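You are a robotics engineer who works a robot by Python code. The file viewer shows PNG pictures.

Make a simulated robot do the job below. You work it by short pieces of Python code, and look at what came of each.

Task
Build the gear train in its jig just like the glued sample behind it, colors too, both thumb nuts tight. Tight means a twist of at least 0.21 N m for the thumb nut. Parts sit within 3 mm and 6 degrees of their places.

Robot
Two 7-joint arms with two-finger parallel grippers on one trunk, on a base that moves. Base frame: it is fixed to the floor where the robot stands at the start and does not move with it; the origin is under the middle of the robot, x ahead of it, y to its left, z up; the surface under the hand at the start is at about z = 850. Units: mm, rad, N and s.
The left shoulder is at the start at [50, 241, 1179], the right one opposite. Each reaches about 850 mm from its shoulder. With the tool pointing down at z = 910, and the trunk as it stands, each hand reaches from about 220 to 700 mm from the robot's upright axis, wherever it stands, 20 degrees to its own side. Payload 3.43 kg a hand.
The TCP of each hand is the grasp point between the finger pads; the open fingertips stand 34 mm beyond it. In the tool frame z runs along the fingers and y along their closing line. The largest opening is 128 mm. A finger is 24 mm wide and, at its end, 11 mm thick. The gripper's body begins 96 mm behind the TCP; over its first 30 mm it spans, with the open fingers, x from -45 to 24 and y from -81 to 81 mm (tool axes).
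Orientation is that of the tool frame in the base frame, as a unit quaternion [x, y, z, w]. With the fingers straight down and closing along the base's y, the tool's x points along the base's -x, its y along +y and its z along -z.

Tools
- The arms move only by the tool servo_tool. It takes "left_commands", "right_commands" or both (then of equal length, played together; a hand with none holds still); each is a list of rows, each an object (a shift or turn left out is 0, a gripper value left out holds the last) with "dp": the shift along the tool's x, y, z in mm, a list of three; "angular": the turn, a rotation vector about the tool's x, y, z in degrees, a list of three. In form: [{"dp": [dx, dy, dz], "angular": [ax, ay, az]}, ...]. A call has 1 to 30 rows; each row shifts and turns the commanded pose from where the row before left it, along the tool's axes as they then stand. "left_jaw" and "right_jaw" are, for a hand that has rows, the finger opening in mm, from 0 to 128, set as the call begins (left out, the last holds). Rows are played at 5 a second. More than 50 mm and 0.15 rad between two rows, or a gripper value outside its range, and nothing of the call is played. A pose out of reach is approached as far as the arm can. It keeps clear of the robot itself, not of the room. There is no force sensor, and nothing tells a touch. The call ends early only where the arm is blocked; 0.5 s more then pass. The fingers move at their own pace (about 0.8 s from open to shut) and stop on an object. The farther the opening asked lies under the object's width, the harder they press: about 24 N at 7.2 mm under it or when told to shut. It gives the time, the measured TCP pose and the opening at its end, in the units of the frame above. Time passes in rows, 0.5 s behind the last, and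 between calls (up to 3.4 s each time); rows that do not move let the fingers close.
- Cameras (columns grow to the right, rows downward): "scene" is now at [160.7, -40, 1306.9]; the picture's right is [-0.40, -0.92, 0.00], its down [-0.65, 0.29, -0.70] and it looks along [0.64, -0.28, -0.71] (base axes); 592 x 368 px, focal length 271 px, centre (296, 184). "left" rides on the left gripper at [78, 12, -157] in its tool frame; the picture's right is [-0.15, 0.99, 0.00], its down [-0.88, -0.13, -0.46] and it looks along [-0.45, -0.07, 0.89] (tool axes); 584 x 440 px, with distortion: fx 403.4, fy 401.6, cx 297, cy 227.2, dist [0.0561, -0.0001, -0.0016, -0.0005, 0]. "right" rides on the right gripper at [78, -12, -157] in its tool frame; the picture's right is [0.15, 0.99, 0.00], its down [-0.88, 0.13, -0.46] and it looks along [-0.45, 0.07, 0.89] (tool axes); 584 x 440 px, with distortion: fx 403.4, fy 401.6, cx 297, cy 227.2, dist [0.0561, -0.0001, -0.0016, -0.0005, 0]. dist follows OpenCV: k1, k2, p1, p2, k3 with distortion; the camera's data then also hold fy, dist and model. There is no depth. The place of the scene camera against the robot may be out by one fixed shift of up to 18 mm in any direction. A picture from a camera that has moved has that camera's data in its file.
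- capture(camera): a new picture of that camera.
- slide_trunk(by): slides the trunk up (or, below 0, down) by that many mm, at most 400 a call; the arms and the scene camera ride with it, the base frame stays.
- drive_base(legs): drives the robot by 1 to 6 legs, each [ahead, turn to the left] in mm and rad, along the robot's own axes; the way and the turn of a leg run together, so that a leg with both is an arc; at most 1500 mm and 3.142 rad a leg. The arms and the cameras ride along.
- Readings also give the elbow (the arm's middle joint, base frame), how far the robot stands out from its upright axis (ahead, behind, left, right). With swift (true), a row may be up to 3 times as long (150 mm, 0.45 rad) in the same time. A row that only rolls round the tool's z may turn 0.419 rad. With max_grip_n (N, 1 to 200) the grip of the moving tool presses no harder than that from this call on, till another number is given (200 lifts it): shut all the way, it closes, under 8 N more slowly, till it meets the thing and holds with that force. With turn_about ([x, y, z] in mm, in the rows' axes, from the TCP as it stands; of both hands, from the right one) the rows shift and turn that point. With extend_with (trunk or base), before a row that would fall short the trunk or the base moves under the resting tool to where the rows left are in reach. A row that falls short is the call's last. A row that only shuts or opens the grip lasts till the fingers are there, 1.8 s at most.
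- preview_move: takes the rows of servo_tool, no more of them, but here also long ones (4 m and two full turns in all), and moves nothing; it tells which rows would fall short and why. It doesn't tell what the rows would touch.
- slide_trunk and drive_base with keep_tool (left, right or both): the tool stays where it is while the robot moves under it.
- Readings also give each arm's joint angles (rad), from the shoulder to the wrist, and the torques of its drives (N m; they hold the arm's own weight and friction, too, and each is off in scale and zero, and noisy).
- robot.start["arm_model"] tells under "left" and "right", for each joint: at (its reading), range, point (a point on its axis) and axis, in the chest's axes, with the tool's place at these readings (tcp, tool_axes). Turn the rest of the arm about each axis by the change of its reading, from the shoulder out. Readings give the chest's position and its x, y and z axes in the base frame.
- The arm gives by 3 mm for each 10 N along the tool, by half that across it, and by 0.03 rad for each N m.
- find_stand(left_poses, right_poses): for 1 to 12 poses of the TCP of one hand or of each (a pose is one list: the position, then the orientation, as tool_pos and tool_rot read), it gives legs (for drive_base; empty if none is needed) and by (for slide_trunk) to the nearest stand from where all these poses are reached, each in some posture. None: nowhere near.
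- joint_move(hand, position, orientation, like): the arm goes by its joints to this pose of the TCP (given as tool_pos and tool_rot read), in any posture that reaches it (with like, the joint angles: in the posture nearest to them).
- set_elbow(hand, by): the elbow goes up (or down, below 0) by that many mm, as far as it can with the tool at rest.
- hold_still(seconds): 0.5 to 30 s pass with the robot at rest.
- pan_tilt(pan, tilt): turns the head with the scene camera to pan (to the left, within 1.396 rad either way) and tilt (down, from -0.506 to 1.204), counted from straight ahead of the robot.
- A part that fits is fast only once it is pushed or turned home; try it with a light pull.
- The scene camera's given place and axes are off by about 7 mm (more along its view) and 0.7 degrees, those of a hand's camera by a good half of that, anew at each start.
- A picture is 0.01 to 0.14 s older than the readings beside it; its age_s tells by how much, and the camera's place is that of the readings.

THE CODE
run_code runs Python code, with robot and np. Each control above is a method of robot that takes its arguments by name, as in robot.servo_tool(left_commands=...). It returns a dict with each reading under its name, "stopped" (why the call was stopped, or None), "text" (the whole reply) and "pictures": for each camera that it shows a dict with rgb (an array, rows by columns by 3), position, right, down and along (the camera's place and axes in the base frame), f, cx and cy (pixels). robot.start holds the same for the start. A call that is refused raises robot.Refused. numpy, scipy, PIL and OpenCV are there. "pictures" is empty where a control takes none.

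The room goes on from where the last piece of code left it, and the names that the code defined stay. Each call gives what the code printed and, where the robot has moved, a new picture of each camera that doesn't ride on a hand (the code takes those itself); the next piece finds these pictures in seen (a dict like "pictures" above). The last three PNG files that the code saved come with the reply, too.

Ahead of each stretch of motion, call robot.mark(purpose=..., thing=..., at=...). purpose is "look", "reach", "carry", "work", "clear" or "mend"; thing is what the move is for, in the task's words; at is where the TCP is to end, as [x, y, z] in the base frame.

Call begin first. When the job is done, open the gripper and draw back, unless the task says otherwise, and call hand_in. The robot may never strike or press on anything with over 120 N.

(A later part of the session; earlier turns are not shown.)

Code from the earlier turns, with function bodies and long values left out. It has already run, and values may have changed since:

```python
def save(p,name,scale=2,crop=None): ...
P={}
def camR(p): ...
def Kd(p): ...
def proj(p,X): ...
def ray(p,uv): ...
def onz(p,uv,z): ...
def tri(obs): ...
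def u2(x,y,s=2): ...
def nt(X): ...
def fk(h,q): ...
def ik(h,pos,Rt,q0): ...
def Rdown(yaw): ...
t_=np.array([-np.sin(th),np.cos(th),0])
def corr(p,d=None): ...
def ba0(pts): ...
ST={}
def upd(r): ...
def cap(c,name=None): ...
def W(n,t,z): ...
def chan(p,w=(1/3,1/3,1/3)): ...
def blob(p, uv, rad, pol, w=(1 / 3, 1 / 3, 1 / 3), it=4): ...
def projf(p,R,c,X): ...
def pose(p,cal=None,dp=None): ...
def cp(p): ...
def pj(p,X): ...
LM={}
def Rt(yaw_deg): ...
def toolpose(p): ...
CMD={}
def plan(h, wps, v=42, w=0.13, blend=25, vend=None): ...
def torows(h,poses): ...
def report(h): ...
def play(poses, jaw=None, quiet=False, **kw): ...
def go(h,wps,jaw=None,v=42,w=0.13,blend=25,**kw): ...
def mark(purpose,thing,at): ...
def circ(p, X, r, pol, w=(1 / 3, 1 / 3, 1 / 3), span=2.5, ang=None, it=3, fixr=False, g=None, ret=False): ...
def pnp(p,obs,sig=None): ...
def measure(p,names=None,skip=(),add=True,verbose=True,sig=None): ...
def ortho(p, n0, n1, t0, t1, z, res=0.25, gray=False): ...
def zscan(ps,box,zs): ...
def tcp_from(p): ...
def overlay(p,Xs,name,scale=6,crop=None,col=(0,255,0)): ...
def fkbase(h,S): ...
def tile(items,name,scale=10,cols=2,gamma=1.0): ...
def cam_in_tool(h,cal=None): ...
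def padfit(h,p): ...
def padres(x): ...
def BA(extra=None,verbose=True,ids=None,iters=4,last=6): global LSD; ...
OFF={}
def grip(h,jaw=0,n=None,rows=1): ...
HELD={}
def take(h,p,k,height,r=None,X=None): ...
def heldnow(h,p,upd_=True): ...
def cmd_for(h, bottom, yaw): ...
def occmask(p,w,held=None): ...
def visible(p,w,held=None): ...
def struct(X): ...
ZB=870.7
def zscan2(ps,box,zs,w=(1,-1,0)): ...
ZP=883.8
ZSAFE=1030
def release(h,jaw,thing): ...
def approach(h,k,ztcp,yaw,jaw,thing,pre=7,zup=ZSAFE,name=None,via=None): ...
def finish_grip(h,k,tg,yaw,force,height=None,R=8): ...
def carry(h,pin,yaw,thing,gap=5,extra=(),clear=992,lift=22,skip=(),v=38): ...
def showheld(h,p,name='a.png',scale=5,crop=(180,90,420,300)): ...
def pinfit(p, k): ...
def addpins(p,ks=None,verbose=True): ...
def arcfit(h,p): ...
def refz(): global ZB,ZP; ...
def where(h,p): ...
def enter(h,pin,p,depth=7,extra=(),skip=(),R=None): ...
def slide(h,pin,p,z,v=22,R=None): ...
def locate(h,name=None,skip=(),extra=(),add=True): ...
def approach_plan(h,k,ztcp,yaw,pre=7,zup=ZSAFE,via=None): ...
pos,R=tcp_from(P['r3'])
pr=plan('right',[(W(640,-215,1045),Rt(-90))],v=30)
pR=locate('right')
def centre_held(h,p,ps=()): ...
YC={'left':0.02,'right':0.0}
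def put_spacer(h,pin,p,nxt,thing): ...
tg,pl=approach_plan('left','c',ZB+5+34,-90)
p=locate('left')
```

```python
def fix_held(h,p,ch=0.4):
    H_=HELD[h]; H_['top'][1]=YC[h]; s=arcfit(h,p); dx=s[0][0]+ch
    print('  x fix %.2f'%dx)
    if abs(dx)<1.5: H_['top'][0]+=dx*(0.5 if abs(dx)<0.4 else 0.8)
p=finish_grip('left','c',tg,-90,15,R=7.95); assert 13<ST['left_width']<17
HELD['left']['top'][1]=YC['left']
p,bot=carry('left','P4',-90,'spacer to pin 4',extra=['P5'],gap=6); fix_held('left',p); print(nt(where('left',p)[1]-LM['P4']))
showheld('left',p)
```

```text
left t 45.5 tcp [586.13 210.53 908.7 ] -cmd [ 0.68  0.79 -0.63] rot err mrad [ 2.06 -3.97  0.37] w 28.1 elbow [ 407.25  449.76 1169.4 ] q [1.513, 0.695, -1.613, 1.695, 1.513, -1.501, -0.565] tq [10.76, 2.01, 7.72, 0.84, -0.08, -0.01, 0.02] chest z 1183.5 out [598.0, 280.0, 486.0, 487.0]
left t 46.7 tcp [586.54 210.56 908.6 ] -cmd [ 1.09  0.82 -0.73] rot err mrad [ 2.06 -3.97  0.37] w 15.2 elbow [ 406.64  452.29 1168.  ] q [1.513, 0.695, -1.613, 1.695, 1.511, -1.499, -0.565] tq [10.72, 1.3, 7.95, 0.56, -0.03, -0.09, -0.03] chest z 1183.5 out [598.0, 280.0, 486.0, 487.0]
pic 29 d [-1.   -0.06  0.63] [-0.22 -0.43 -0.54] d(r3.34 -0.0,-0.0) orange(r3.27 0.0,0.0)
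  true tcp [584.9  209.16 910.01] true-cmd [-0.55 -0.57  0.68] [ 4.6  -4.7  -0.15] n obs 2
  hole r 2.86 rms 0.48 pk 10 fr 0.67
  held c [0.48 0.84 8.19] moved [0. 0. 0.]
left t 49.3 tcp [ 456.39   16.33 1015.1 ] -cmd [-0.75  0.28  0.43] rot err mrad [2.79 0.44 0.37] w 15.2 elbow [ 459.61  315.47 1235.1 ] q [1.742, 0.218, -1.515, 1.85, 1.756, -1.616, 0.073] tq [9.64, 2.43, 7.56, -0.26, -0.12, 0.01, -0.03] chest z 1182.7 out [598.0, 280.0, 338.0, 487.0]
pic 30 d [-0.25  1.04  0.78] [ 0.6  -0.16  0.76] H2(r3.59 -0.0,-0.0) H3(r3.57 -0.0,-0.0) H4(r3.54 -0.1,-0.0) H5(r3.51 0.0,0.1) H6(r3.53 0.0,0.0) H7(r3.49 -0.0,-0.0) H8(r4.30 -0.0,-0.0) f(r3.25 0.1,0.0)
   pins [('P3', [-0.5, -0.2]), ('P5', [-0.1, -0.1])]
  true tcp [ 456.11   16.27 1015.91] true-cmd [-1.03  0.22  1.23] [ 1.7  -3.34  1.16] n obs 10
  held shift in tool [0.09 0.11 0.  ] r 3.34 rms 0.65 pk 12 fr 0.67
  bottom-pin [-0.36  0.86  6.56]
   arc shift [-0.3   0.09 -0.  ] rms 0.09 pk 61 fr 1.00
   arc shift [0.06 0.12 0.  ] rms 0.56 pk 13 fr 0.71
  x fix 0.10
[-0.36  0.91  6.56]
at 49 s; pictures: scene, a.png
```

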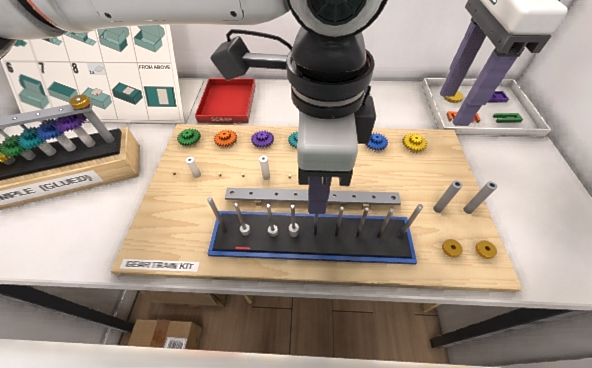

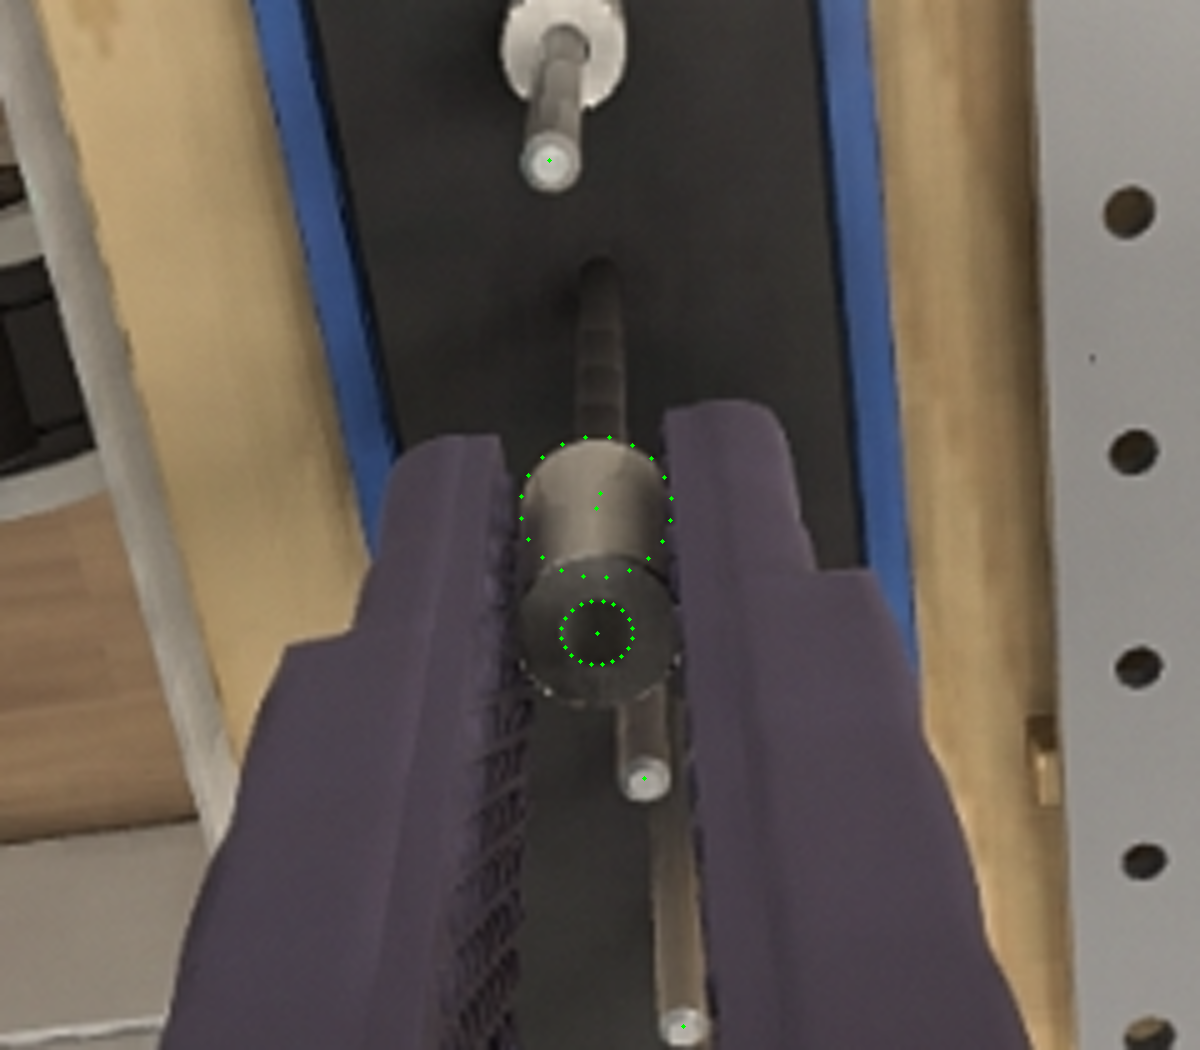

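```python
def put_spacer(h,pin,p,nxt,thing):
    H_=HELD[h]; mark('carry',thing,np.r_[LM[pin][:2],ZP+H_['top'][2]+H_['H']]); s0=arcfit(h,p)
    q=enter(h,pin,p,extra=nxt,depth=8); s=arcfit(h,q); showheld(h,q); top,bot=where(h,q)
    assert abs(bot[2]-LM[pin][2]+8)<2.2 and abs(s[0][0]-s0[0][0])<0.5, 'entry doubtful'
    q=slide(h,pin,q,ZP+0.6); s=arcfit(h,q); showheld(h,q,'b.png')
    assert abs(s[0][0]-s0[0][0])<0.8, 'slipped'
    return q
q=put_spacer('left','P4',p,['P5'],'spacer onto pin 4')
release('left',28,'spacer on pin 4')
tg,pl=approach_plan('left','f',ZB+12+34,-90,zup=1025)
mark('reach','spacer for the teal gear',tg); play({'left':pl})
p=locate('left'); print(nt(tg)); save(p,'left.png',2)
```

```text
arc shift [-0.35  0.09 -0.  ] rms 0.09 pk 61 fr 1.00
   arc shift [0.01 0.12 0.  ] rms 0.56 pk 13 fr 0.71
left t 50.6 tcp [ 459.07   15.52 1001.  ] -cmd [1.58 0.38 0.89] rot err mrad [2.79 0.44 0.37] w 15.2 elbow [ 459.07  311.3  1226.9 ] q [1.716, 0.215, -1.538, 1.855, 1.726, -1.595, 0.075] tq [9.75, 2.53, 7.62, -0.33, -0.07, -0.03, -0.03] chest z 1182.7 out [598.0, 280.0, 336.0, 487.0]
pic 31 d [-0.04  1.52 -0.99] [1.29 0.05 0.58] H2(r3.60 -0.0,-0.1) H3(r3.61 0.0,0.0) H4(r3.57 -0.0,0.0) H5(r3.55 0.0,-0.1) H6(r3.55 0.0,-0.0) H7(r3.49 0.1,-0.0) f(r3.27 -0.1,0.1)
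   pins [('P3', [-0.3, -0.3]), ('P5', [-0.1, -0.1])]
  true tcp [ 456.76   14.99 1001.65] true-cmd [-0.74 -0.15  1.54] [ 1.44 -2.87 -0.08] n obs 9
  bottom-pin [ 0.28 -0.38 -7.7 ]
   arc shift [-0.35  0.09 -0.  ] rms 0.08 pk 64 fr 1.00
   arc shift [0.77 0.28 0.  ] rms 0.37 pk 10 fr 0.67
left t 52.2 tcp [457.96  15.05 921.2 ] -cmd [ 0.63 -0.31 -1.37] rot err mrad [ 2.79  0.44 -2.43] w 15.2 elbow [ 464.36  316.7  1182.1 ] q [1.58, 0.211, -1.658, 1.866, 1.555, -1.489, 0.086] tq [10.08, 2.09, 7.71, -0.69, -0.6, -0.05, -0.03] chest z 1182.7 out [598.0, 280.0, 338.0, 487.0]
pic 32 d [0.1  1.25 1.3 ] [ 0.29 -0.39  0.64] H2(r3.60 -0.0,-0.1) H3(r3.59 0.1,0.0) H4(r3.57 -0.1,0.1) H5(r3.58 -0.0,0.0) H6(r3.57 0.1,-0.0)
  true tcp [457.16  14.74 922.65] true-cmd [-0.17 -0.63  0.08] [ 3.83  2.   -0.03] n obs 5
  bottom-target [ 0.49 -0.54 -1.46]
   arc shift [-0.4   0.14 -0.  ] rms 0.41 pk 22 fr 0.71
   arc shift [-0.07  0.09 -0.  ] rms 0.72 pk 10 fr 0.54
left t 52.9 tcp [459.58  15.58 920.8 ] -cmd [ 2.25  0.21 -1.77] rot err mrad [ 5.59  0.89 -1.25] w 28.4 elbow [ 464.36  316.7  1182.1 ] q [1.578, 0.211, -1.658, 1.862, 1.555, -1.489, 0.082] tq [10.3, 1.91, 7.76, 0.72, -0.03, -0.08, 0.04] chest z 1182.7 out [598.0, 280.0, 338.0, 487.0]
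left t 55.4 tcp [586.94  17.74 927.4 ] -cmd [ 1.03 -1.46  3.35] rot err mrad [ 5.59  0.89 -1.25] w 28.4 elbow [ 464.3   291.65 1178.9 ] q [1.566, 0.14, -1.627, 1.363, 1.578, -1.518, -0.346] tq [12.02, 1.66, 7.49, 0.4, -0.16, 0.02, -0.01] chest z 1183.0 out [598.0, 280.0, 323.0, 487.0]
pic 33 d [-0.87  0.58  0.62] [ 0.13  1.18 -0.5 ] H2(r3.62 -0.0,-0.1) H3(r3.61 -0.0,-0.0) H4(r3.60 -0.0,0.0) f(r3.31 0.1,0.1) teal(r3.29 -0.1,0.0)
  true tcp [584.88  17.12 927.78] true-cmd [-1.04 -2.08  3.74] [ 4.64  2.05 -0.25] n obs 5
[585.74  18.58 917.12]
at 55 s; pictures: scene, a.png, b.png, left.png
```

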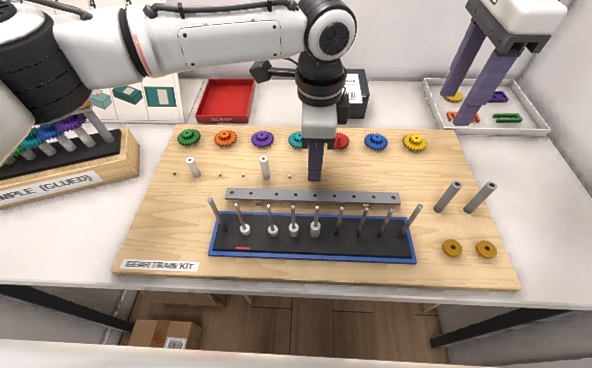

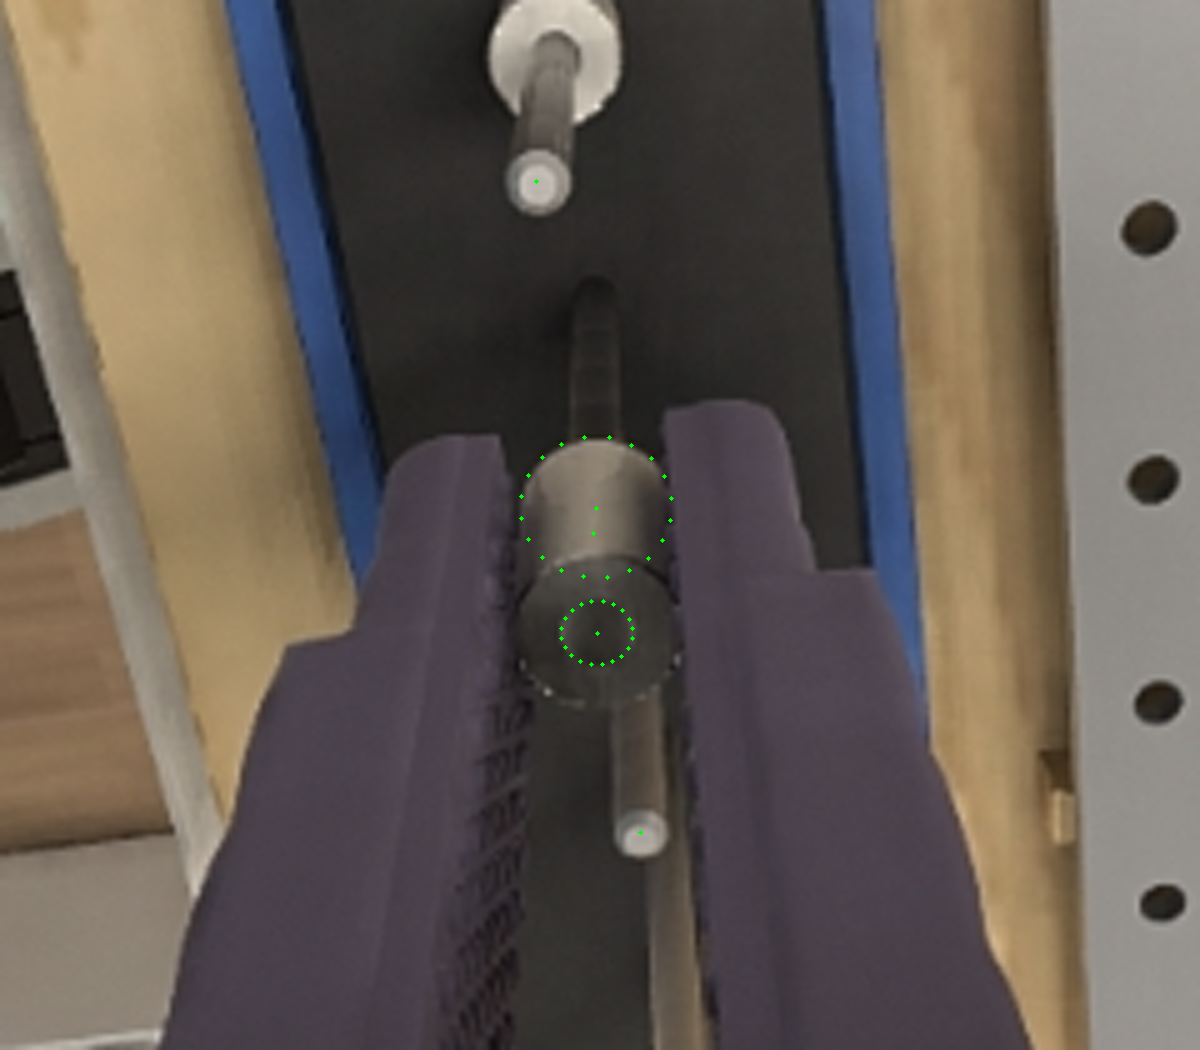

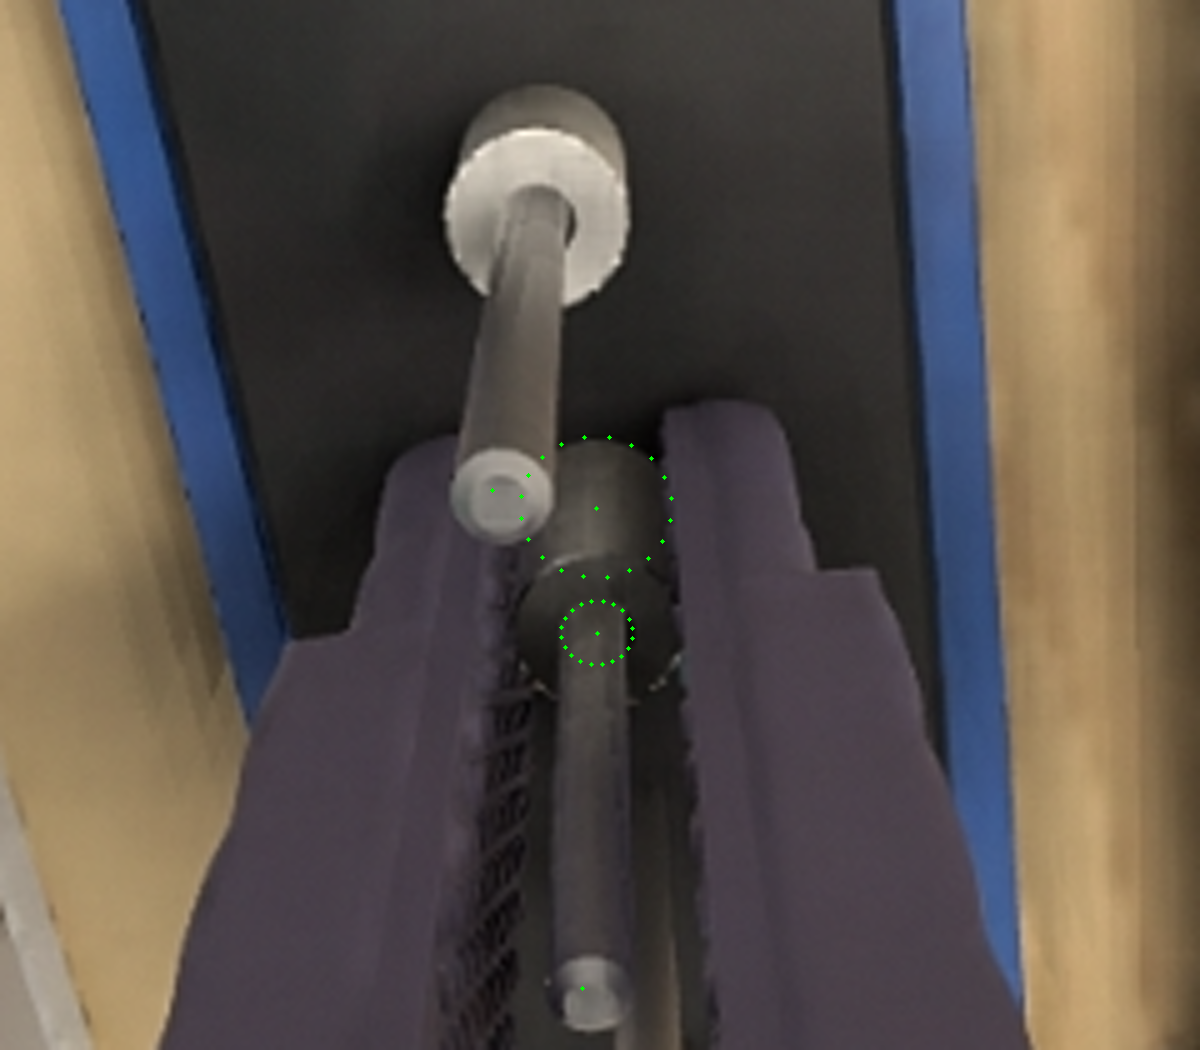

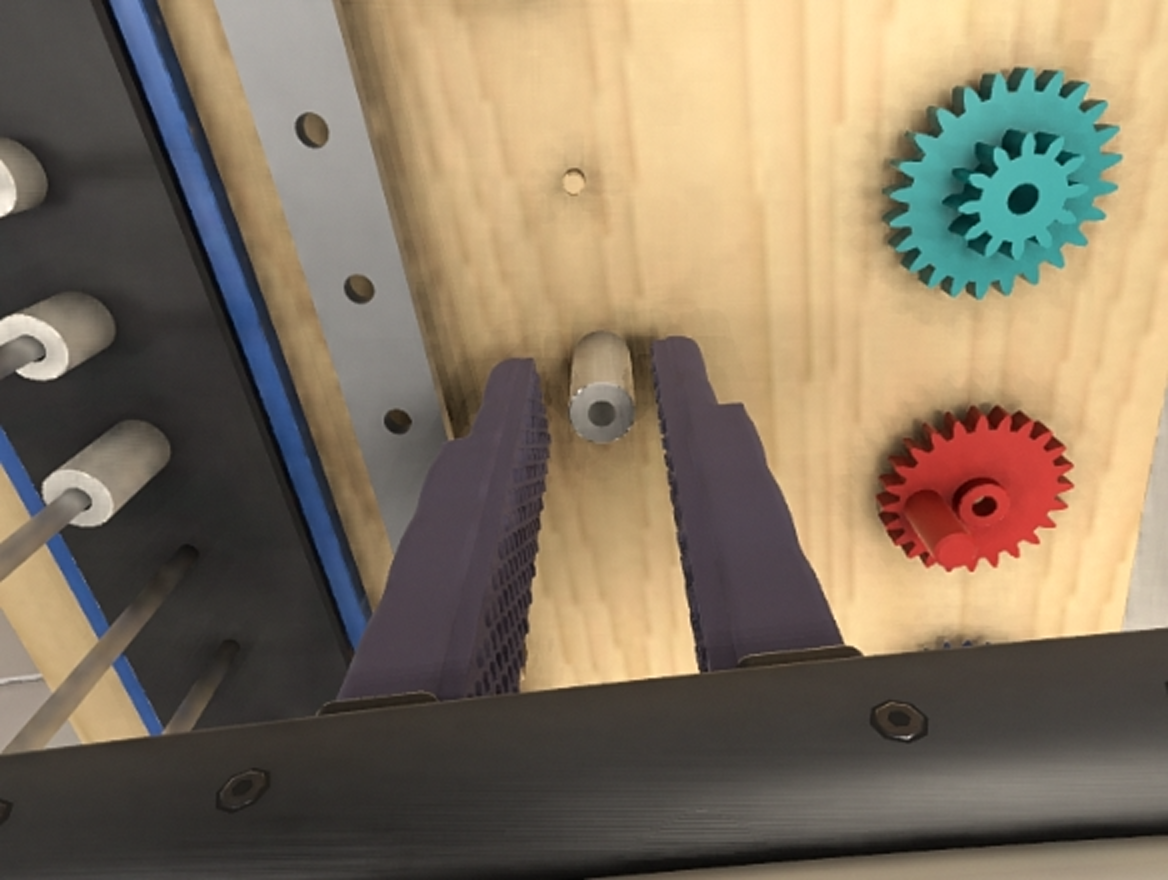

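```python
OFF['left']=(OFF['left'][0]-[0,0,0.8],OFF['left'][1])
p=finish_grip('left','f',tg,-90,15,R=7.95); assert 13<ST['left_width']<17
HELD['left']['top'][1]=YC['left']
p,bot=carry('left','P5',-90,'spacer to pin 5',extra=['P6'],gap=7); fix_held('left',p); print(nt(where('left',p)[1]-LM['P5']))
showheld('left',p)
```

```text
left t 56.4 tcp [587.54  20.78 915.2 ] -cmd [0.75 0.12 1.01] rot err mrad [ 5.59  0.89 -1.25] w 28.4 elbow [ 467.78  295.51 1173.7 ] q [1.545, 0.145, -1.637, 1.363, 1.56, -1.499, -0.349] tq [12.03, 1.51, 7.5, 0.58, -0.11, 0.0, -0.01] chest z 1183.0 out [598.0, 280.0, 325.0, 487.0]
left t 57.6 tcp [587.54  20.78 915.1 ] -cmd [0.75 0.12 0.91] rot err mrad [ 5.59  0.89 -1.25] w 15.2 elbow [ 467.78  295.51 1173.7 ] q [1.545, 0.145, -1.637, 1.363, 1.56, -1.499, -0.349] tq [12.35, 1.05, 7.69, 0.56, -0.04, -0.06, 0.0] chest z 1183.0 out [598.0, 280.0, 325.0, 487.0]
pic 34 d [-0.82  0.65  1.01] [ 0.4   0.34 -0.21] H2(r3.63 -0.1,-0.1) H3(r3.61 0.0,-0.0) H4(r3.60 0.1,0.1) teal(r3.30 -0.0,0.0)
  true tcp [585.71  19.08 915.27] true-cmd [-1.07 -1.57  1.08] [ 2.46  1.51 -0.11] n obs 4
  hole r 3.31 rms 0.81 pk 11 fr 0.54
  held f [-0.52  0.04  4.35] moved [0. 0. 0.]
left t 59.8 tcp [ 456.98  -18.17 1021.5 ] -cmd [-0.46 -0.36  0.98] rot err mrad [ 5.59  0.89 -1.25] w 15.2 elbow [ 463.78  281.28 1240.7 ] q [1.745, 0.103, -1.511, 1.742, 1.758, -1.62, 0.079] tq [10.19, 2.78, 8.05, -0.47, -0.1, 0.0, 0.01] chest z 1184.0 out [598.0, 280.0, 304.0, 488.0]
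pic 35 d [0.49 1.5  0.22] [ 0.71 -0.32  1.01] H3(r3.60 -0.0,-0.0) H4(r3.56 -0.0,-0.0) H5(r3.54 0.0,0.0) H6(r3.55 -0.1,0.0) H7(r3.55 0.0,-0.0) H8(r4.34 0.0,-0.0)
   pins [('P4', [-0.2, -0.3]), ('P6', [-0.1, -0.1])]
  true tcp [ 456.25  -19.17 1021.26] true-cmd [-1.19 -1.35  0.74] [ 2.07 -2.14 -0.89] n obs 8
  held shift in tool [0.02 0.07 0.  ] r 3.32 rms 0.42 pk 14 fr 0.73
  bottom-pin [-0.02  0.32  6.66]
   arc shift [-0.38 -0.06 -0.  ] rms 0.11 pk 64 fr 1.00
   arc shift [0.01 0.22 0.  ] rms 0.53 pk 17 fr 0.88
  x fix 0.02
[-0.02  0.32  6.66]
at 60 s; pictures: scene, a.png
```

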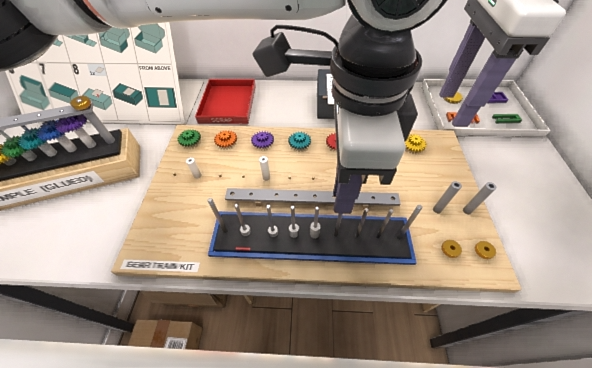

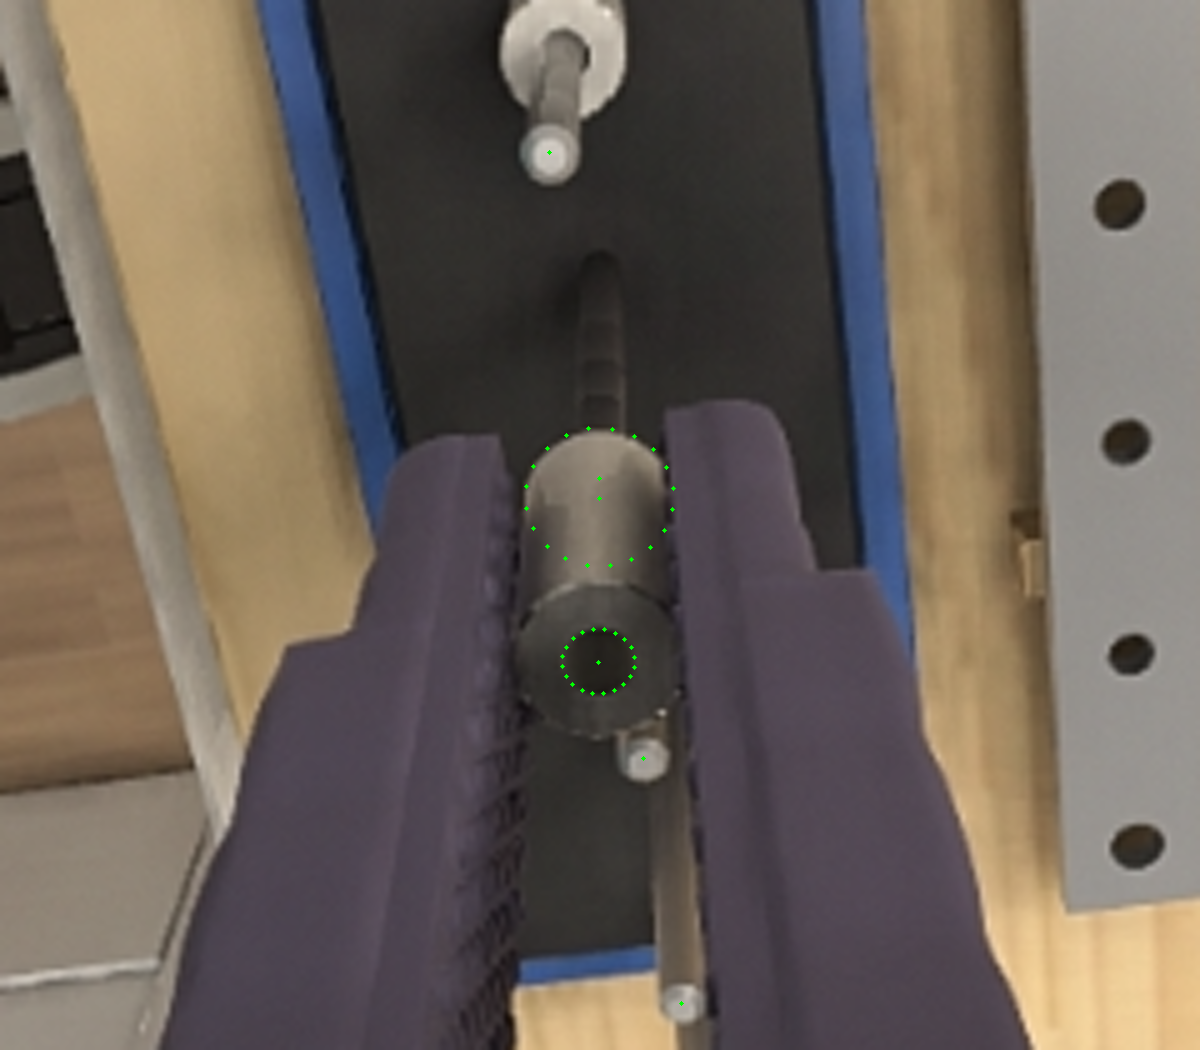

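```python
ZP=ZB+12.6
q=put_spacer('left','P5',p,['P6'],'spacer onto pin 5')
release('left',28,'spacer on pin 5')
tg,pl=approach_plan('left','d',ZB+15+34,-90,zup=1025)
mark('reach','spacer for the blue gear',tg); play({'left':pl})
p=locate('left'); print(nt(tg)); save(p,'left.png',2)
```

```text
arc shift [-0.39 -0.06 -0.  ] rms 0.11 pk 64 fr 1.00
   arc shift [0.   0.22 0.  ] rms 0.53 pk 17 fr 0.88
left t 61.2 tcp [ 457.8   -19.07 1005.7 ] -cmd [ 0.34 -0.92 -0.16] rot err mrad [ 5.59  0.89 -1.25] w 15.2 elbow [ 464.68  278.84 1232.4 ] q [1.719, 0.103, -1.534, 1.751, 1.728, -1.599, 0.084] tq [9.95, 2.55, 7.59, -0.08, -0.05, 0.01, 0.02] chest z 1183.9 out [598.0, 280.0, 304.0, 488.0]
pic 36 d [-0.35  0.71 -0.61] [ 0.85  0.34 -0.44] H3(r3.61 0.0,-0.0) H4(r3.59 -0.0,-0.0) H5(r3.57 0.0,0.1) H6(r3.53 -0.0,-0.0) H7(r3.56 -0.0,-0.0) H8(r4.36 -0.0,-0.0)
   pins [('P4', [-0.4, -0.1]), ('P6', [-0.1, -0.2])]
  true tcp [ 456.45  -19.55 1005.89] true-cmd [-1.   -1.41  0.03] [ 1.44 -1.91 -0.61] n obs 8
  bottom-pin [ 0.17 -0.09 -8.71]
   arc shift [-0.39 -0.07 -0.  ] rms 0.11 pk 70 fr 1.00
   arc shift [-0.02  0.17  0.  ] rms 0.57 pk 18 fr 0.88
left t 62.7 tcp [457.73 -19.51 928.7 ] -cmd [ 0.38 -1.42  0.27] rot err mrad [ 5.59  0.89 -1.25] w 15.2 elbow [ 470.37  279.43 1186.4 ] q [1.588, 0.099, -1.651, 1.765, 1.576, -1.494, 0.094] tq [10.48, 3.08, 7.55, -0.13, -0.56, -0.25, 0.01] chest z 1183.9 out [598.0, 280.0, 304.0, 488.0]
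pic 37 d [0.19 0.27 1.23] [-0.54 -0.39  1.03] H3(r3.61 -0.0,-0.0) H4(r3.60 -0.0,0.0) H5(r3.59 -0.0,0.0) H6(r3.60 0.0,-0.0) H7(r3.56 0.0,0.0)
  true tcp [457.07 -19.86 929.5 ] true-cmd [-0.28 -1.77  1.06] [ 4.05  1.46 -0.89] n obs 5
  bottom-target [ 0.64 -0.28  1.03]
   arc shift [-0.44  0.   -0.  ] rms 0.32 pk 24 fr 0.71
   arc shift [-0.1  -0.01 -0.  ] rms 0.75 pk 8 fr 0.42
left t 63.5 tcp [460.04 -19.18 927.9 ] -cmd [ 2.69 -1.09 -0.53] rot err mrad [ 5.59  0.89 -1.25] w 28.2 elbow [ 467.67  280.97 1186.7 ] q [1.588, 0.099, -1.651, 1.761, 1.576, -1.494, 0.091] tq [10.49, 1.31, 8.12, 0.49, 0.0, -0.07, 0.02] chest z 1183.9 out [598.0, 280.0, 304.0, 488.0]
left t 66.7 tcp [586.7  256.98 927.3 ] -cmd [ 0.56 -2.38  1.24] rot err mrad [ 5.15  3.68 -1.25] w 28.2 elbow [ 386.55  480.47 1177.1 ] q [1.566, 0.81, -1.618, 1.71, 1.56, -1.525, -0.668] tq [10.53, 1.59, 7.91, 0.71, -0.12, 0.01, 0.03] chest z 1180.4 out [598.0, 280.0, 515.0, 487.0]
pic 38 d [-0.69 -0.89  0.37] [-0.44 -0.06  0.04] d(r3.31 -0.0,-0.0) green(r3.30 -0.0,-0.0) orange(r3.24 0.0,0.0)
  true tcp [585.11 255.21 927.97] true-cmd [-1.03 -4.15  1.9 ] [ 2.74  3.54 -1.75] n obs 3
[585.86 257.59 920.12]
at 67 s; pictures: scene, a.png, b.png, left.png
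```

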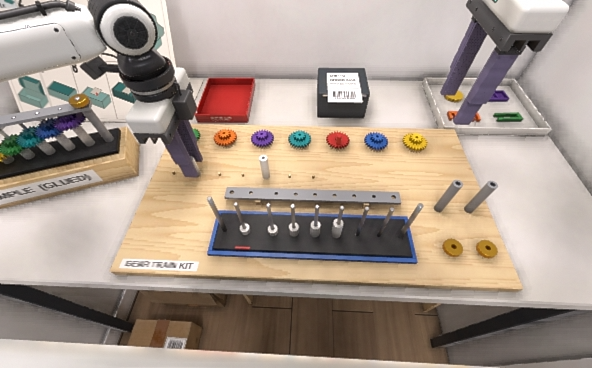

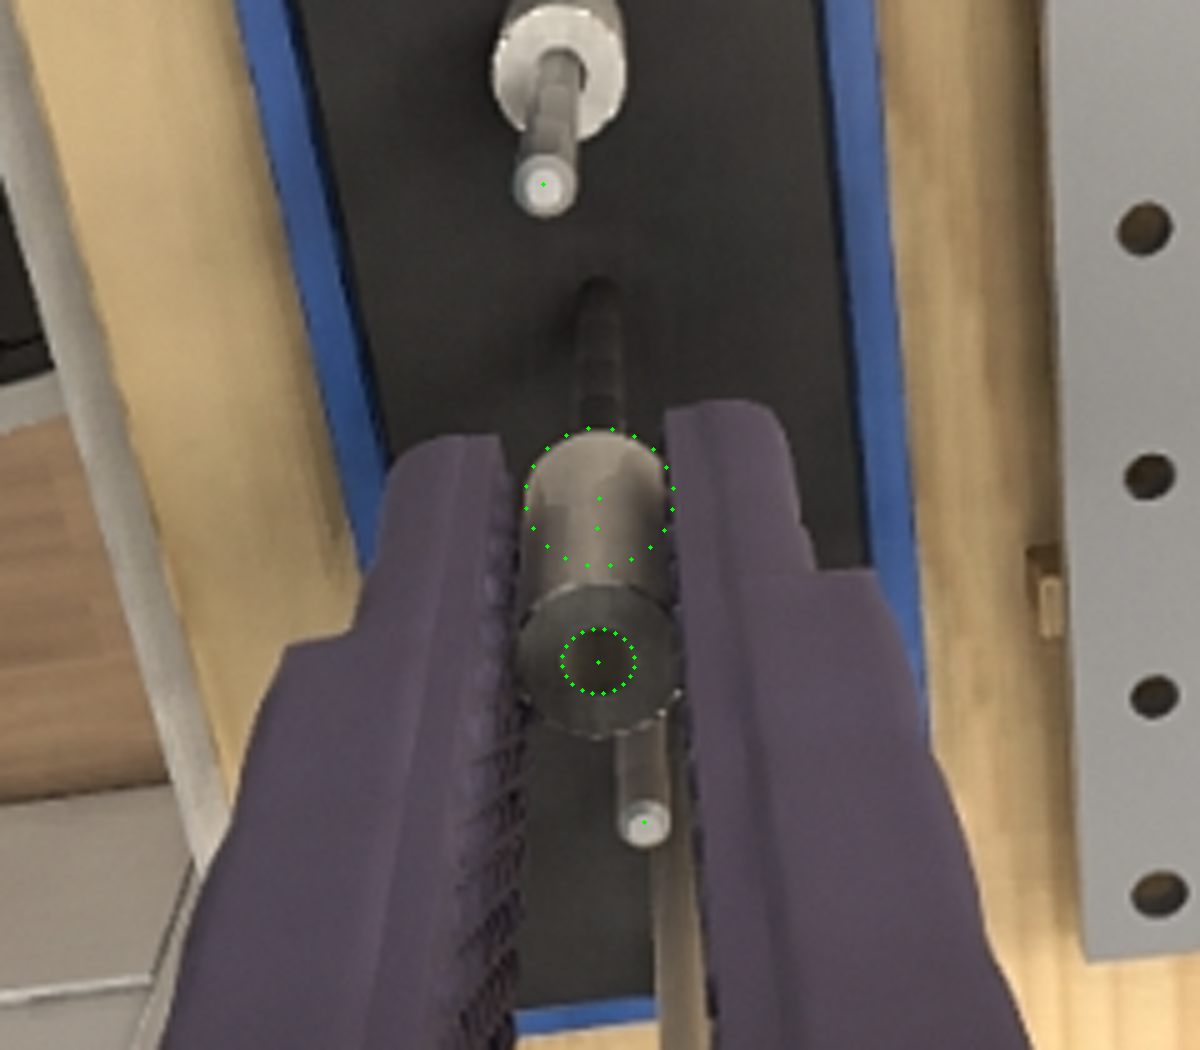

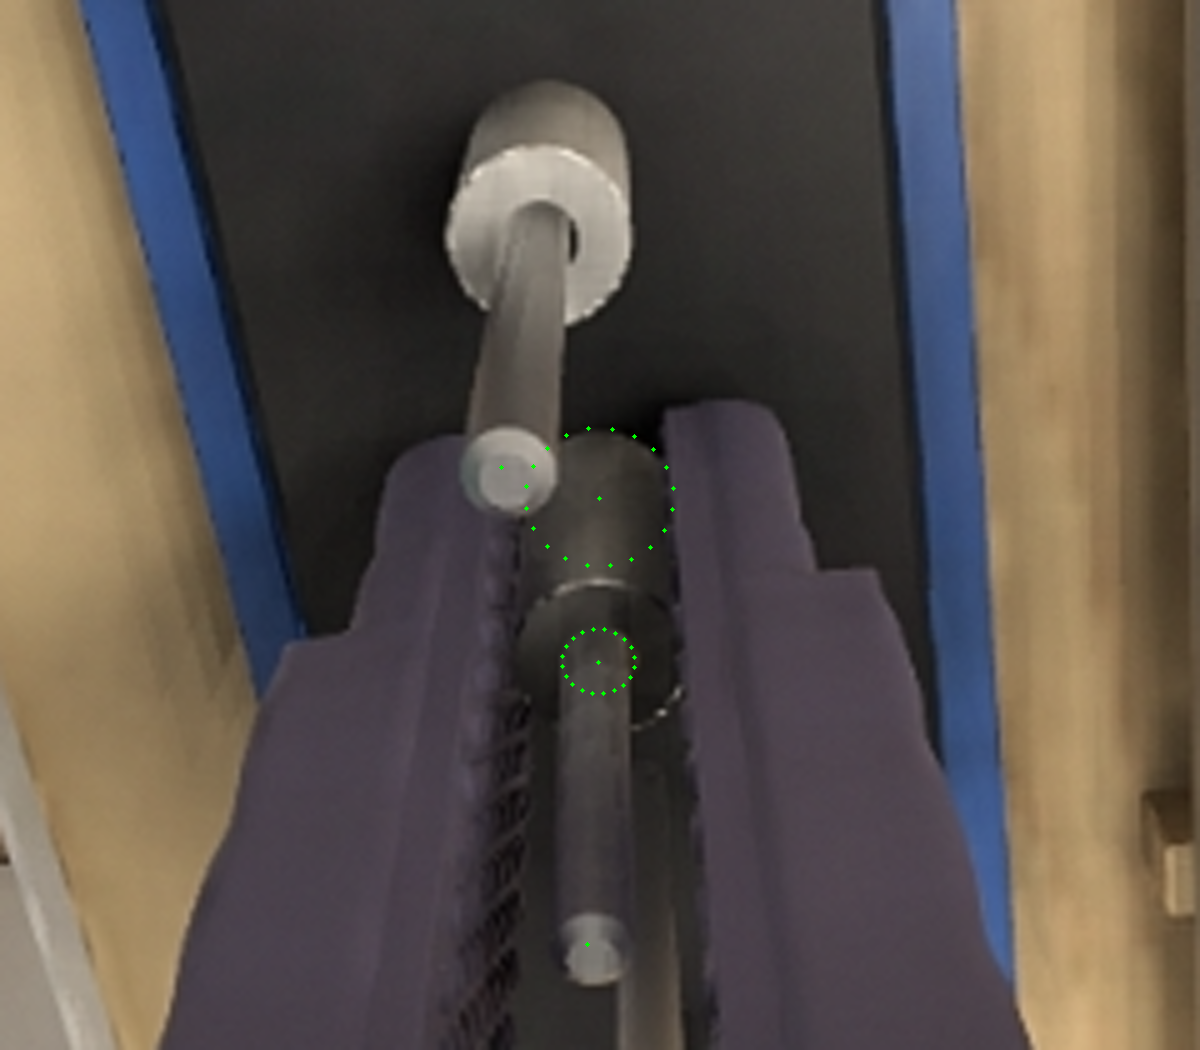

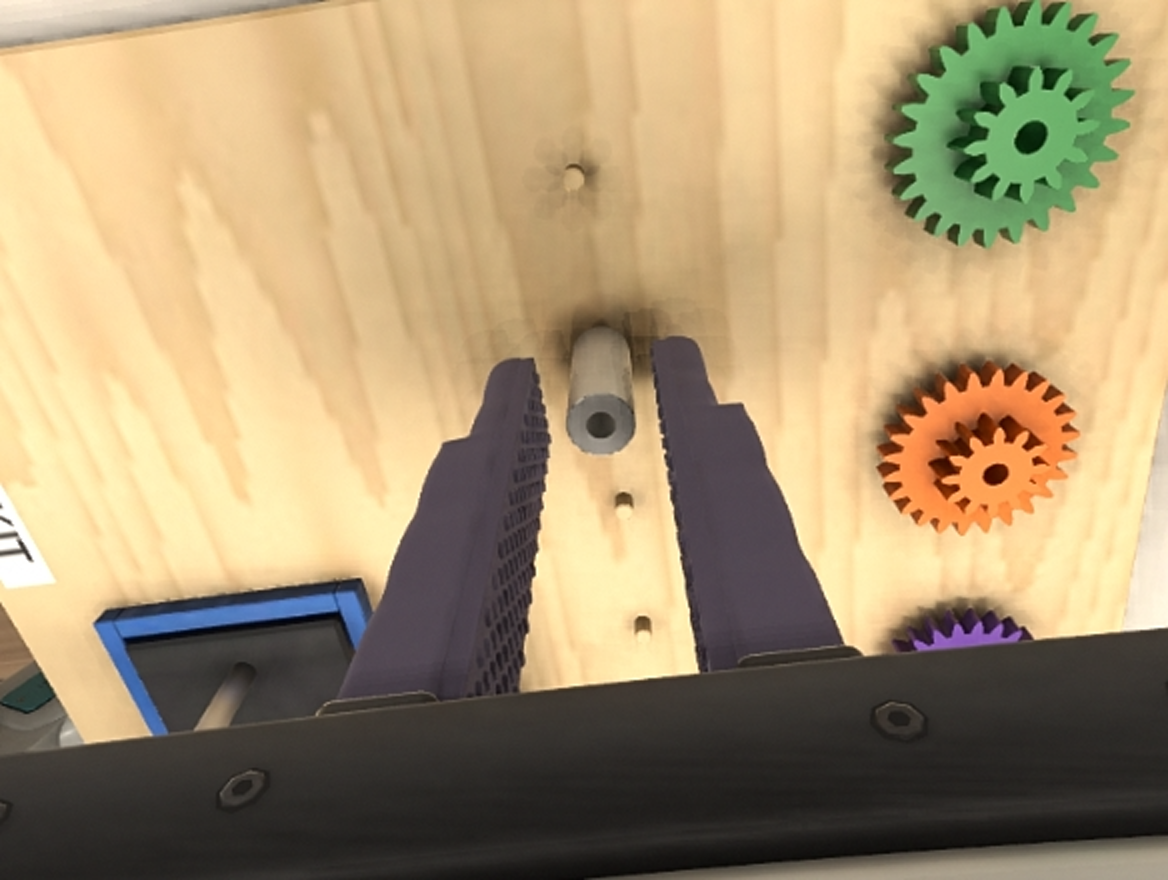

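```python
OFF['left']=(OFF['left'][0]+0.7*t_-[0,0,0.5],OFF['left'][1])
p=finish_grip('left','d',tg,-90,15,R=7.95); assert 13<ST['left_width']<17
HELD['left']['top'][1]=YC['left']; OFF['left']=(W(-1,-0.5,0.8),OFF['left'][1])
p,bot=carry('left','P6',-90,'spacer to pin 6',extra=['P7'],gap=7); fix_held('left',p); print(nt(where('left',p)[1]-LM['P6']))
showheld('left',p)
```

```text
left t 67.5 tcp [587.52 259.98 918.9 ] -cmd [ 0.62 -1.06  0.18] rot err mrad [ 5.59  0.89 -1.25] w 28.2 elbow [ 386.52  480.56 1174.1 ] q [1.552, 0.815, -1.621, 1.702, 1.548, -1.513, -0.681] tq [10.36, 1.76, 8.13, 0.48, -0.03, 0.01, -0.04] chest z 1180.4 out [598.0, 280.0, 516.0, 487.0]
left t 68.7 tcp [588.12 260.7  920.4 ] -cmd [ 1.23 -0.34  1.68] rot err mrad [ 5.15  3.68 -1.25] w 15.2 elbow [ 386.52  480.56 1174.1 ] q [1.552, 0.812, -1.621, 1.702, 1.55, -1.513, -0.679] tq [10.6, 1.31, 8.09, 0.62, -0.12, -0.03, 0.03] chest z 1180.4 out [598.0, 280.0, 516.0, 487.0]
pic 39 d [-1.33 -1.41 -0.11] [-0.76  0.18  0.67] green(r3.30 -0.1,0.0) orange(r3.27 0.1,0.0)
  true tcp [586.52 258.28 920.72] true-cmd [-0.38 -2.76  2.  ] [ 3.17  2.88 -1.44] n obs 2
  hole r 3.35 rms 0.51 pk 15 fr 0.62
  held d [-0.69 -0.65  1.09] moved [0. 0. 0.]
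left t 71.8 tcp [ 456.61  -51.   1025.5 ] -cmd [-0.65  3.48 -0.75] rot err mrad [2.35 3.24 0.37] w 15.2 elbow [ 459.12  246.44 1243.6 ] q [1.754, -0.003, -1.506, 1.634, 1.761, -1.625, 0.079] tq [10.24, 2.9, 8.16, -0.33, -0.06, 0.01, 0.01] chest z 1185.7 out [598.0, 280.0, 292.0, 488.0]
pic 40 d [0.82 1.38 0.28] [ 1.92 -1.86  0.89] H4(r3.59 0.0,-0.1) H5(r3.56 -0.0,-0.1) H6(r3.54 -0.0,0.1) H7(r3.52 -0.1,0.2) H8(r4.32 0.1,0.2) nut1(r4.25 0.2,-0.3)
   pins [('P5', [-0.4, -0.3]), ('P7', [-0.2, -0.1])]
  true tcp [ 455.73  -52.01 1025.73] true-cmd [-1.53  2.47 -0.52] [ 2.11 -0.89  0.13] n obs 8
  held shift in tool [0.03 0.15 0.  ] r 3.32 rms 0.42 pk 15 fr 0.73
  bottom-pin [-0.49  3.07  5.68]
   arc shift [-0.34 -0.16 -0.  ] rms 0.13 pk 73 fr 1.00
   arc shift [0.55 0.4  0.  ] rms 0.38 pk 27 fr 0.67
  x fix 0.06
[-0.49  3.1   5.68]
at 72 s; pictures: scene, a.png
```

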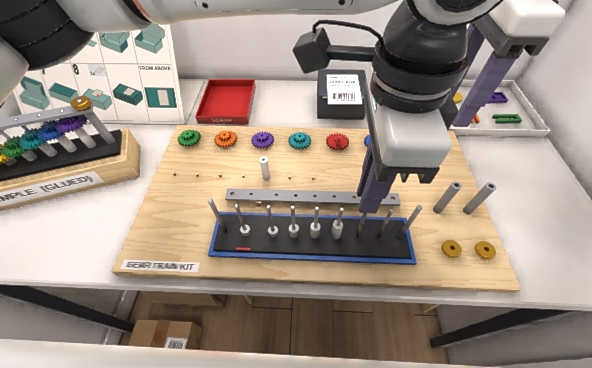

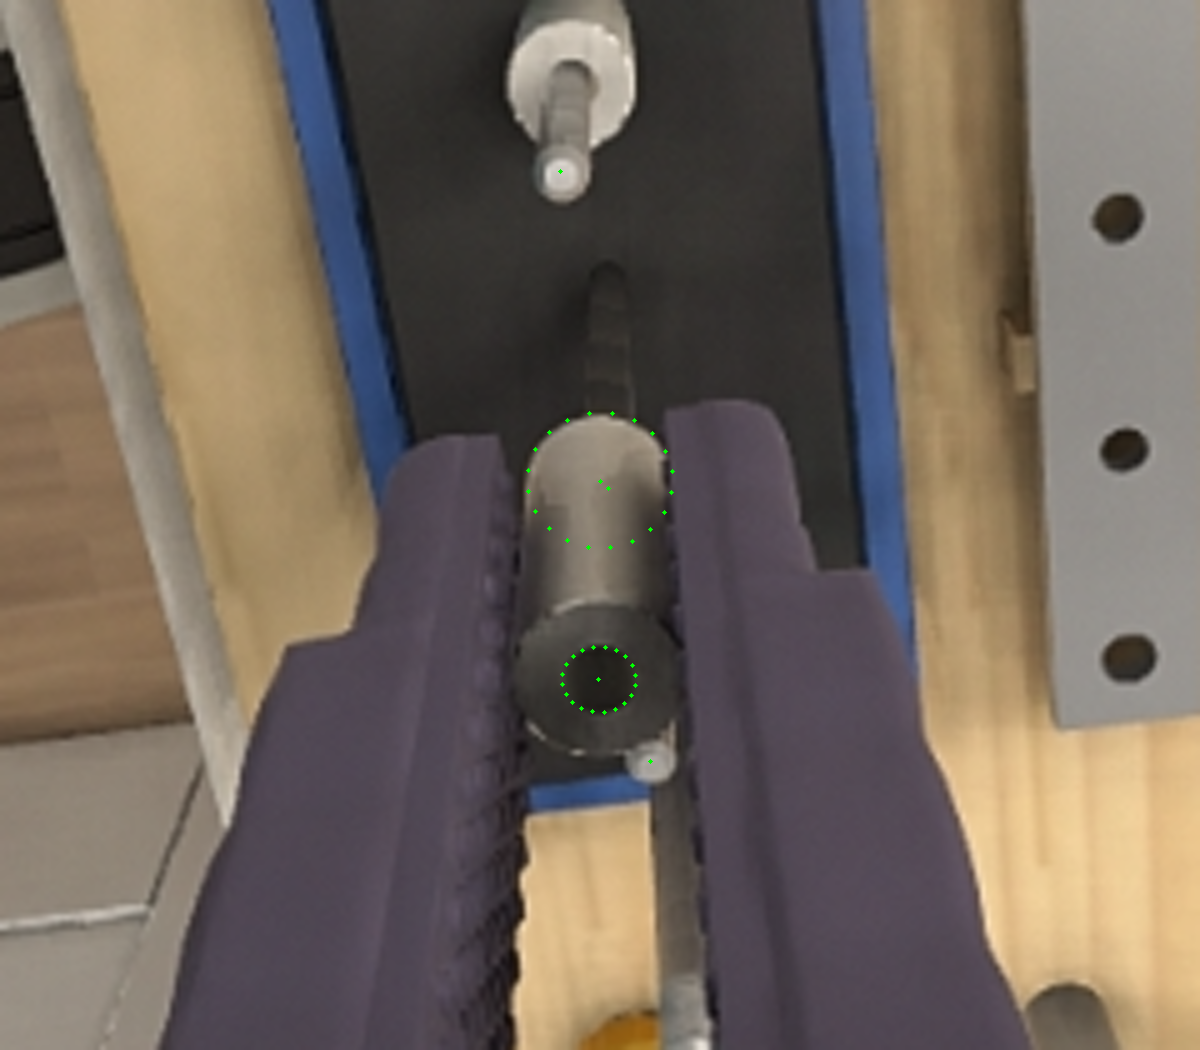

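```python
def centre(h,pin,p,extra=(),gap=4.0,tol=1.3,skip=()):
    for i in range(2):
        top,bot=where(h,p); d=LM[pin]+[0,0,gap]-bot
        if np.linalg.norm(d[:2])<tol: break
        d[:2]*=0.85
        go(h,[(CMD[h][0]+d,CMD[h][1])]); p=locate(h,extra=extra,skip=skip); print('  bottom-pin',nt(where(h,p)[1]-LM[pin]))
    return p
p=centre('left','P6',p,['P7'])
q=put_spacer('left','P6',p,['P7'],'spacer onto pin 6')
release('left',28,'spacer on pin 6')
OFF['left']=(W(-0.8,-2.5,1.5),OFF['left'][1])
tg,pl=approach_plan('left','g',ZB+20+34,-90,zup=1025)
mark('reach','spacer for the purple gear',tg); play({'left':pl})
p=locate('left'); print(nt(tg)); save(p,'left.png',2)
```

```text
left t 72.2 tcp [ 457.15  -54.61 1025.1 ] -cmd [-0.53  2.5   0.52] rot err mrad [ 5.15  3.68 -1.25] w 15.2 elbow [ 460.82  246.36 1242.7 ] q [1.752, -0.014, -1.508, 1.621, 1.759, -1.625, 0.077] tq [9.69, 2.86, 7.66, -0.28, -0.11, 0.01, 0.04] chest z 1185.7 out [598.0, 280.0, 292.0, 488.0]
pic 41 d [-0.4   1.02  0.02] [ 1.41 -0.88  1.35] H4(r3.60 -0.0,-0.1) H5(r3.57 -0.0,-0.1) H6(r3.54 0.0,0.0) H7(r3.50 -0.0,0.1) H8(r4.36 -0.0,0.2) nut1(r4.14 0.2,-0.2)
   pins [('P5', [-0.7, -0.5])]
  true tcp [ 455.66  -55.39 1024.89] true-cmd [-2.01  1.71  0.31] [ 4.48 -0.15 -0.09] n obs 7
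  bottom-pin [-0.59 -0.17  4.83]
   arc shift [-0.38 -0.16 -0.  ] rms 0.13 pk 75 fr 1.00
   arc shift [0.57 0.52 0.  ] rms 0.37 pk 50 fr 0.58
left t 73.7 tcp [ 458.34  -55.37 1012.1 ] -cmd [0.08 1.56 0.35] rot err mrad [ 9.11  5.74 -2.43] w 15.2 elbow [ 462.73  242.77 1237.6 ] q [1.73, -0.021, -1.529, 1.616, 1.738, -1.609, 0.073] tq [9.96, 3.17, 8.02, -0.74, -0.67, 0.5, 0.01] chest z 1185.6 out [598.0, 280.0, 293.0, 487.0]
pic 42 d [ 0.57  1.35 -0.12] [ 2.18 -1.68  0.23] H4(r3.58 -0.1,-0.1) H5(r3.59 0.0,-0.0) H6(r3.55 0.0,0.1) H7(r3.55 0.0,0.1) H8(r4.29 -0.0,0.2) nut1(r4.29 0.1,-0.3)
   pins [('P5', [-0.7, -0.5])]
  true tcp [ 457.04  -56.07 1011.48] true-cmd [-1.23  0.87 -0.26] [ 7.47  2.75 -0.87] n obs 7
  bottom-pin [ 0.64 -0.69 -8.57]
   arc shift [-0.38 -0.19 -0.  ] rms 0.13 pk 79 fr 1.00
   arc shift [0.72 0.17 0.  ] rms 0.49 pk 22 fr 0.62
left t 75.2 tcp [458.47 -56.07 935.2 ] -cmd [0.59 0.45 1.01] rot err mrad [ 3.53  4.85 -2.43] w 15.2 elbow [ 464.61  241.49 1192.7 ] q [1.599, -0.021, -1.642, 1.639, 1.599, -1.501, 0.087] tq [10.21, 1.88, 8.17, -0.38, -0.88, 0.85, 0.02] chest z 1185.7 out [598.0, 280.0, 293.0, 487.0]
pic 43 d [1.04 0.96 0.66] [ 0.64 -0.37 -0.63] H4(r3.60 0.0,-0.1) H5(r3.60 0.0,0.0) H6(r3.59 0.0,0.0) H7(r3.56 0.0,-0.0) H8(r4.36 -0.0,-0.0)
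  true tcp [457.19 -56.19 935.64] true-cmd [-0.69  0.33  1.46] [ 5.44  4.55 -0.77] n obs 5
  bottom-target [ 0.71 -0.92  1.72]
   arc shift [-0.37 -0.13 -0.  ] rms 0.30 pk 32 fr 0.71
   arc shift [0.76 0.07 0.  ] rms 0.64 pk 11 fr 0.50
left t 76.2 tcp [459.37 -57.56 934.5 ] -cmd [ 1.49 -1.04  0.31] rot err mrad [ 2.35  3.23 -2.43] w 28.3 elbow [ 464.61  241.49 1192.7 ] q [1.599, -0.023, -1.642, 1.635, 1.597, -1.499, 0.086] tq [10.32, 1.19, 8.04, 0.49, -0.02, -0.08, 0.0] chest z 1185.7 out [598.0, 280.0, 293.0, 488.0]
left t 78.8 tcp [587.76 117.16 930.7 ] -cmd [1.13 0.52 0.08] rot err mrad [ 2.79  0.44 -1.25] w 28.3 elbow [ 446.61  381.38 1172.8 ] q [1.545, 0.436, -1.578, 1.583, 1.546, -1.557, -0.422] tq [11.81, 1.79, 7.97, 0.74, -0.08, 0.01, 0.04] chest z 1180.6 out [598.0, 280.0, 413.0, 487.0]
pic 44 d [-0.23 -0.69 -0.27] [0.56 0.49 0.81] H0(r4.41 -0.0,0.0) H1(r3.59 0.0,-0.0) purple(r3.28 0.0,0.0) teal(r3.27 -0.0,-0.1)
  true tcp [585.87 115.24 931.79] true-cmd [-0.76 -1.41  1.17] [ 3.87  1.87 -0.72] n obs 4
[585.83 114.15 925.12]
at 79 s; pictures: scene, a.png, b.png, left.png
```

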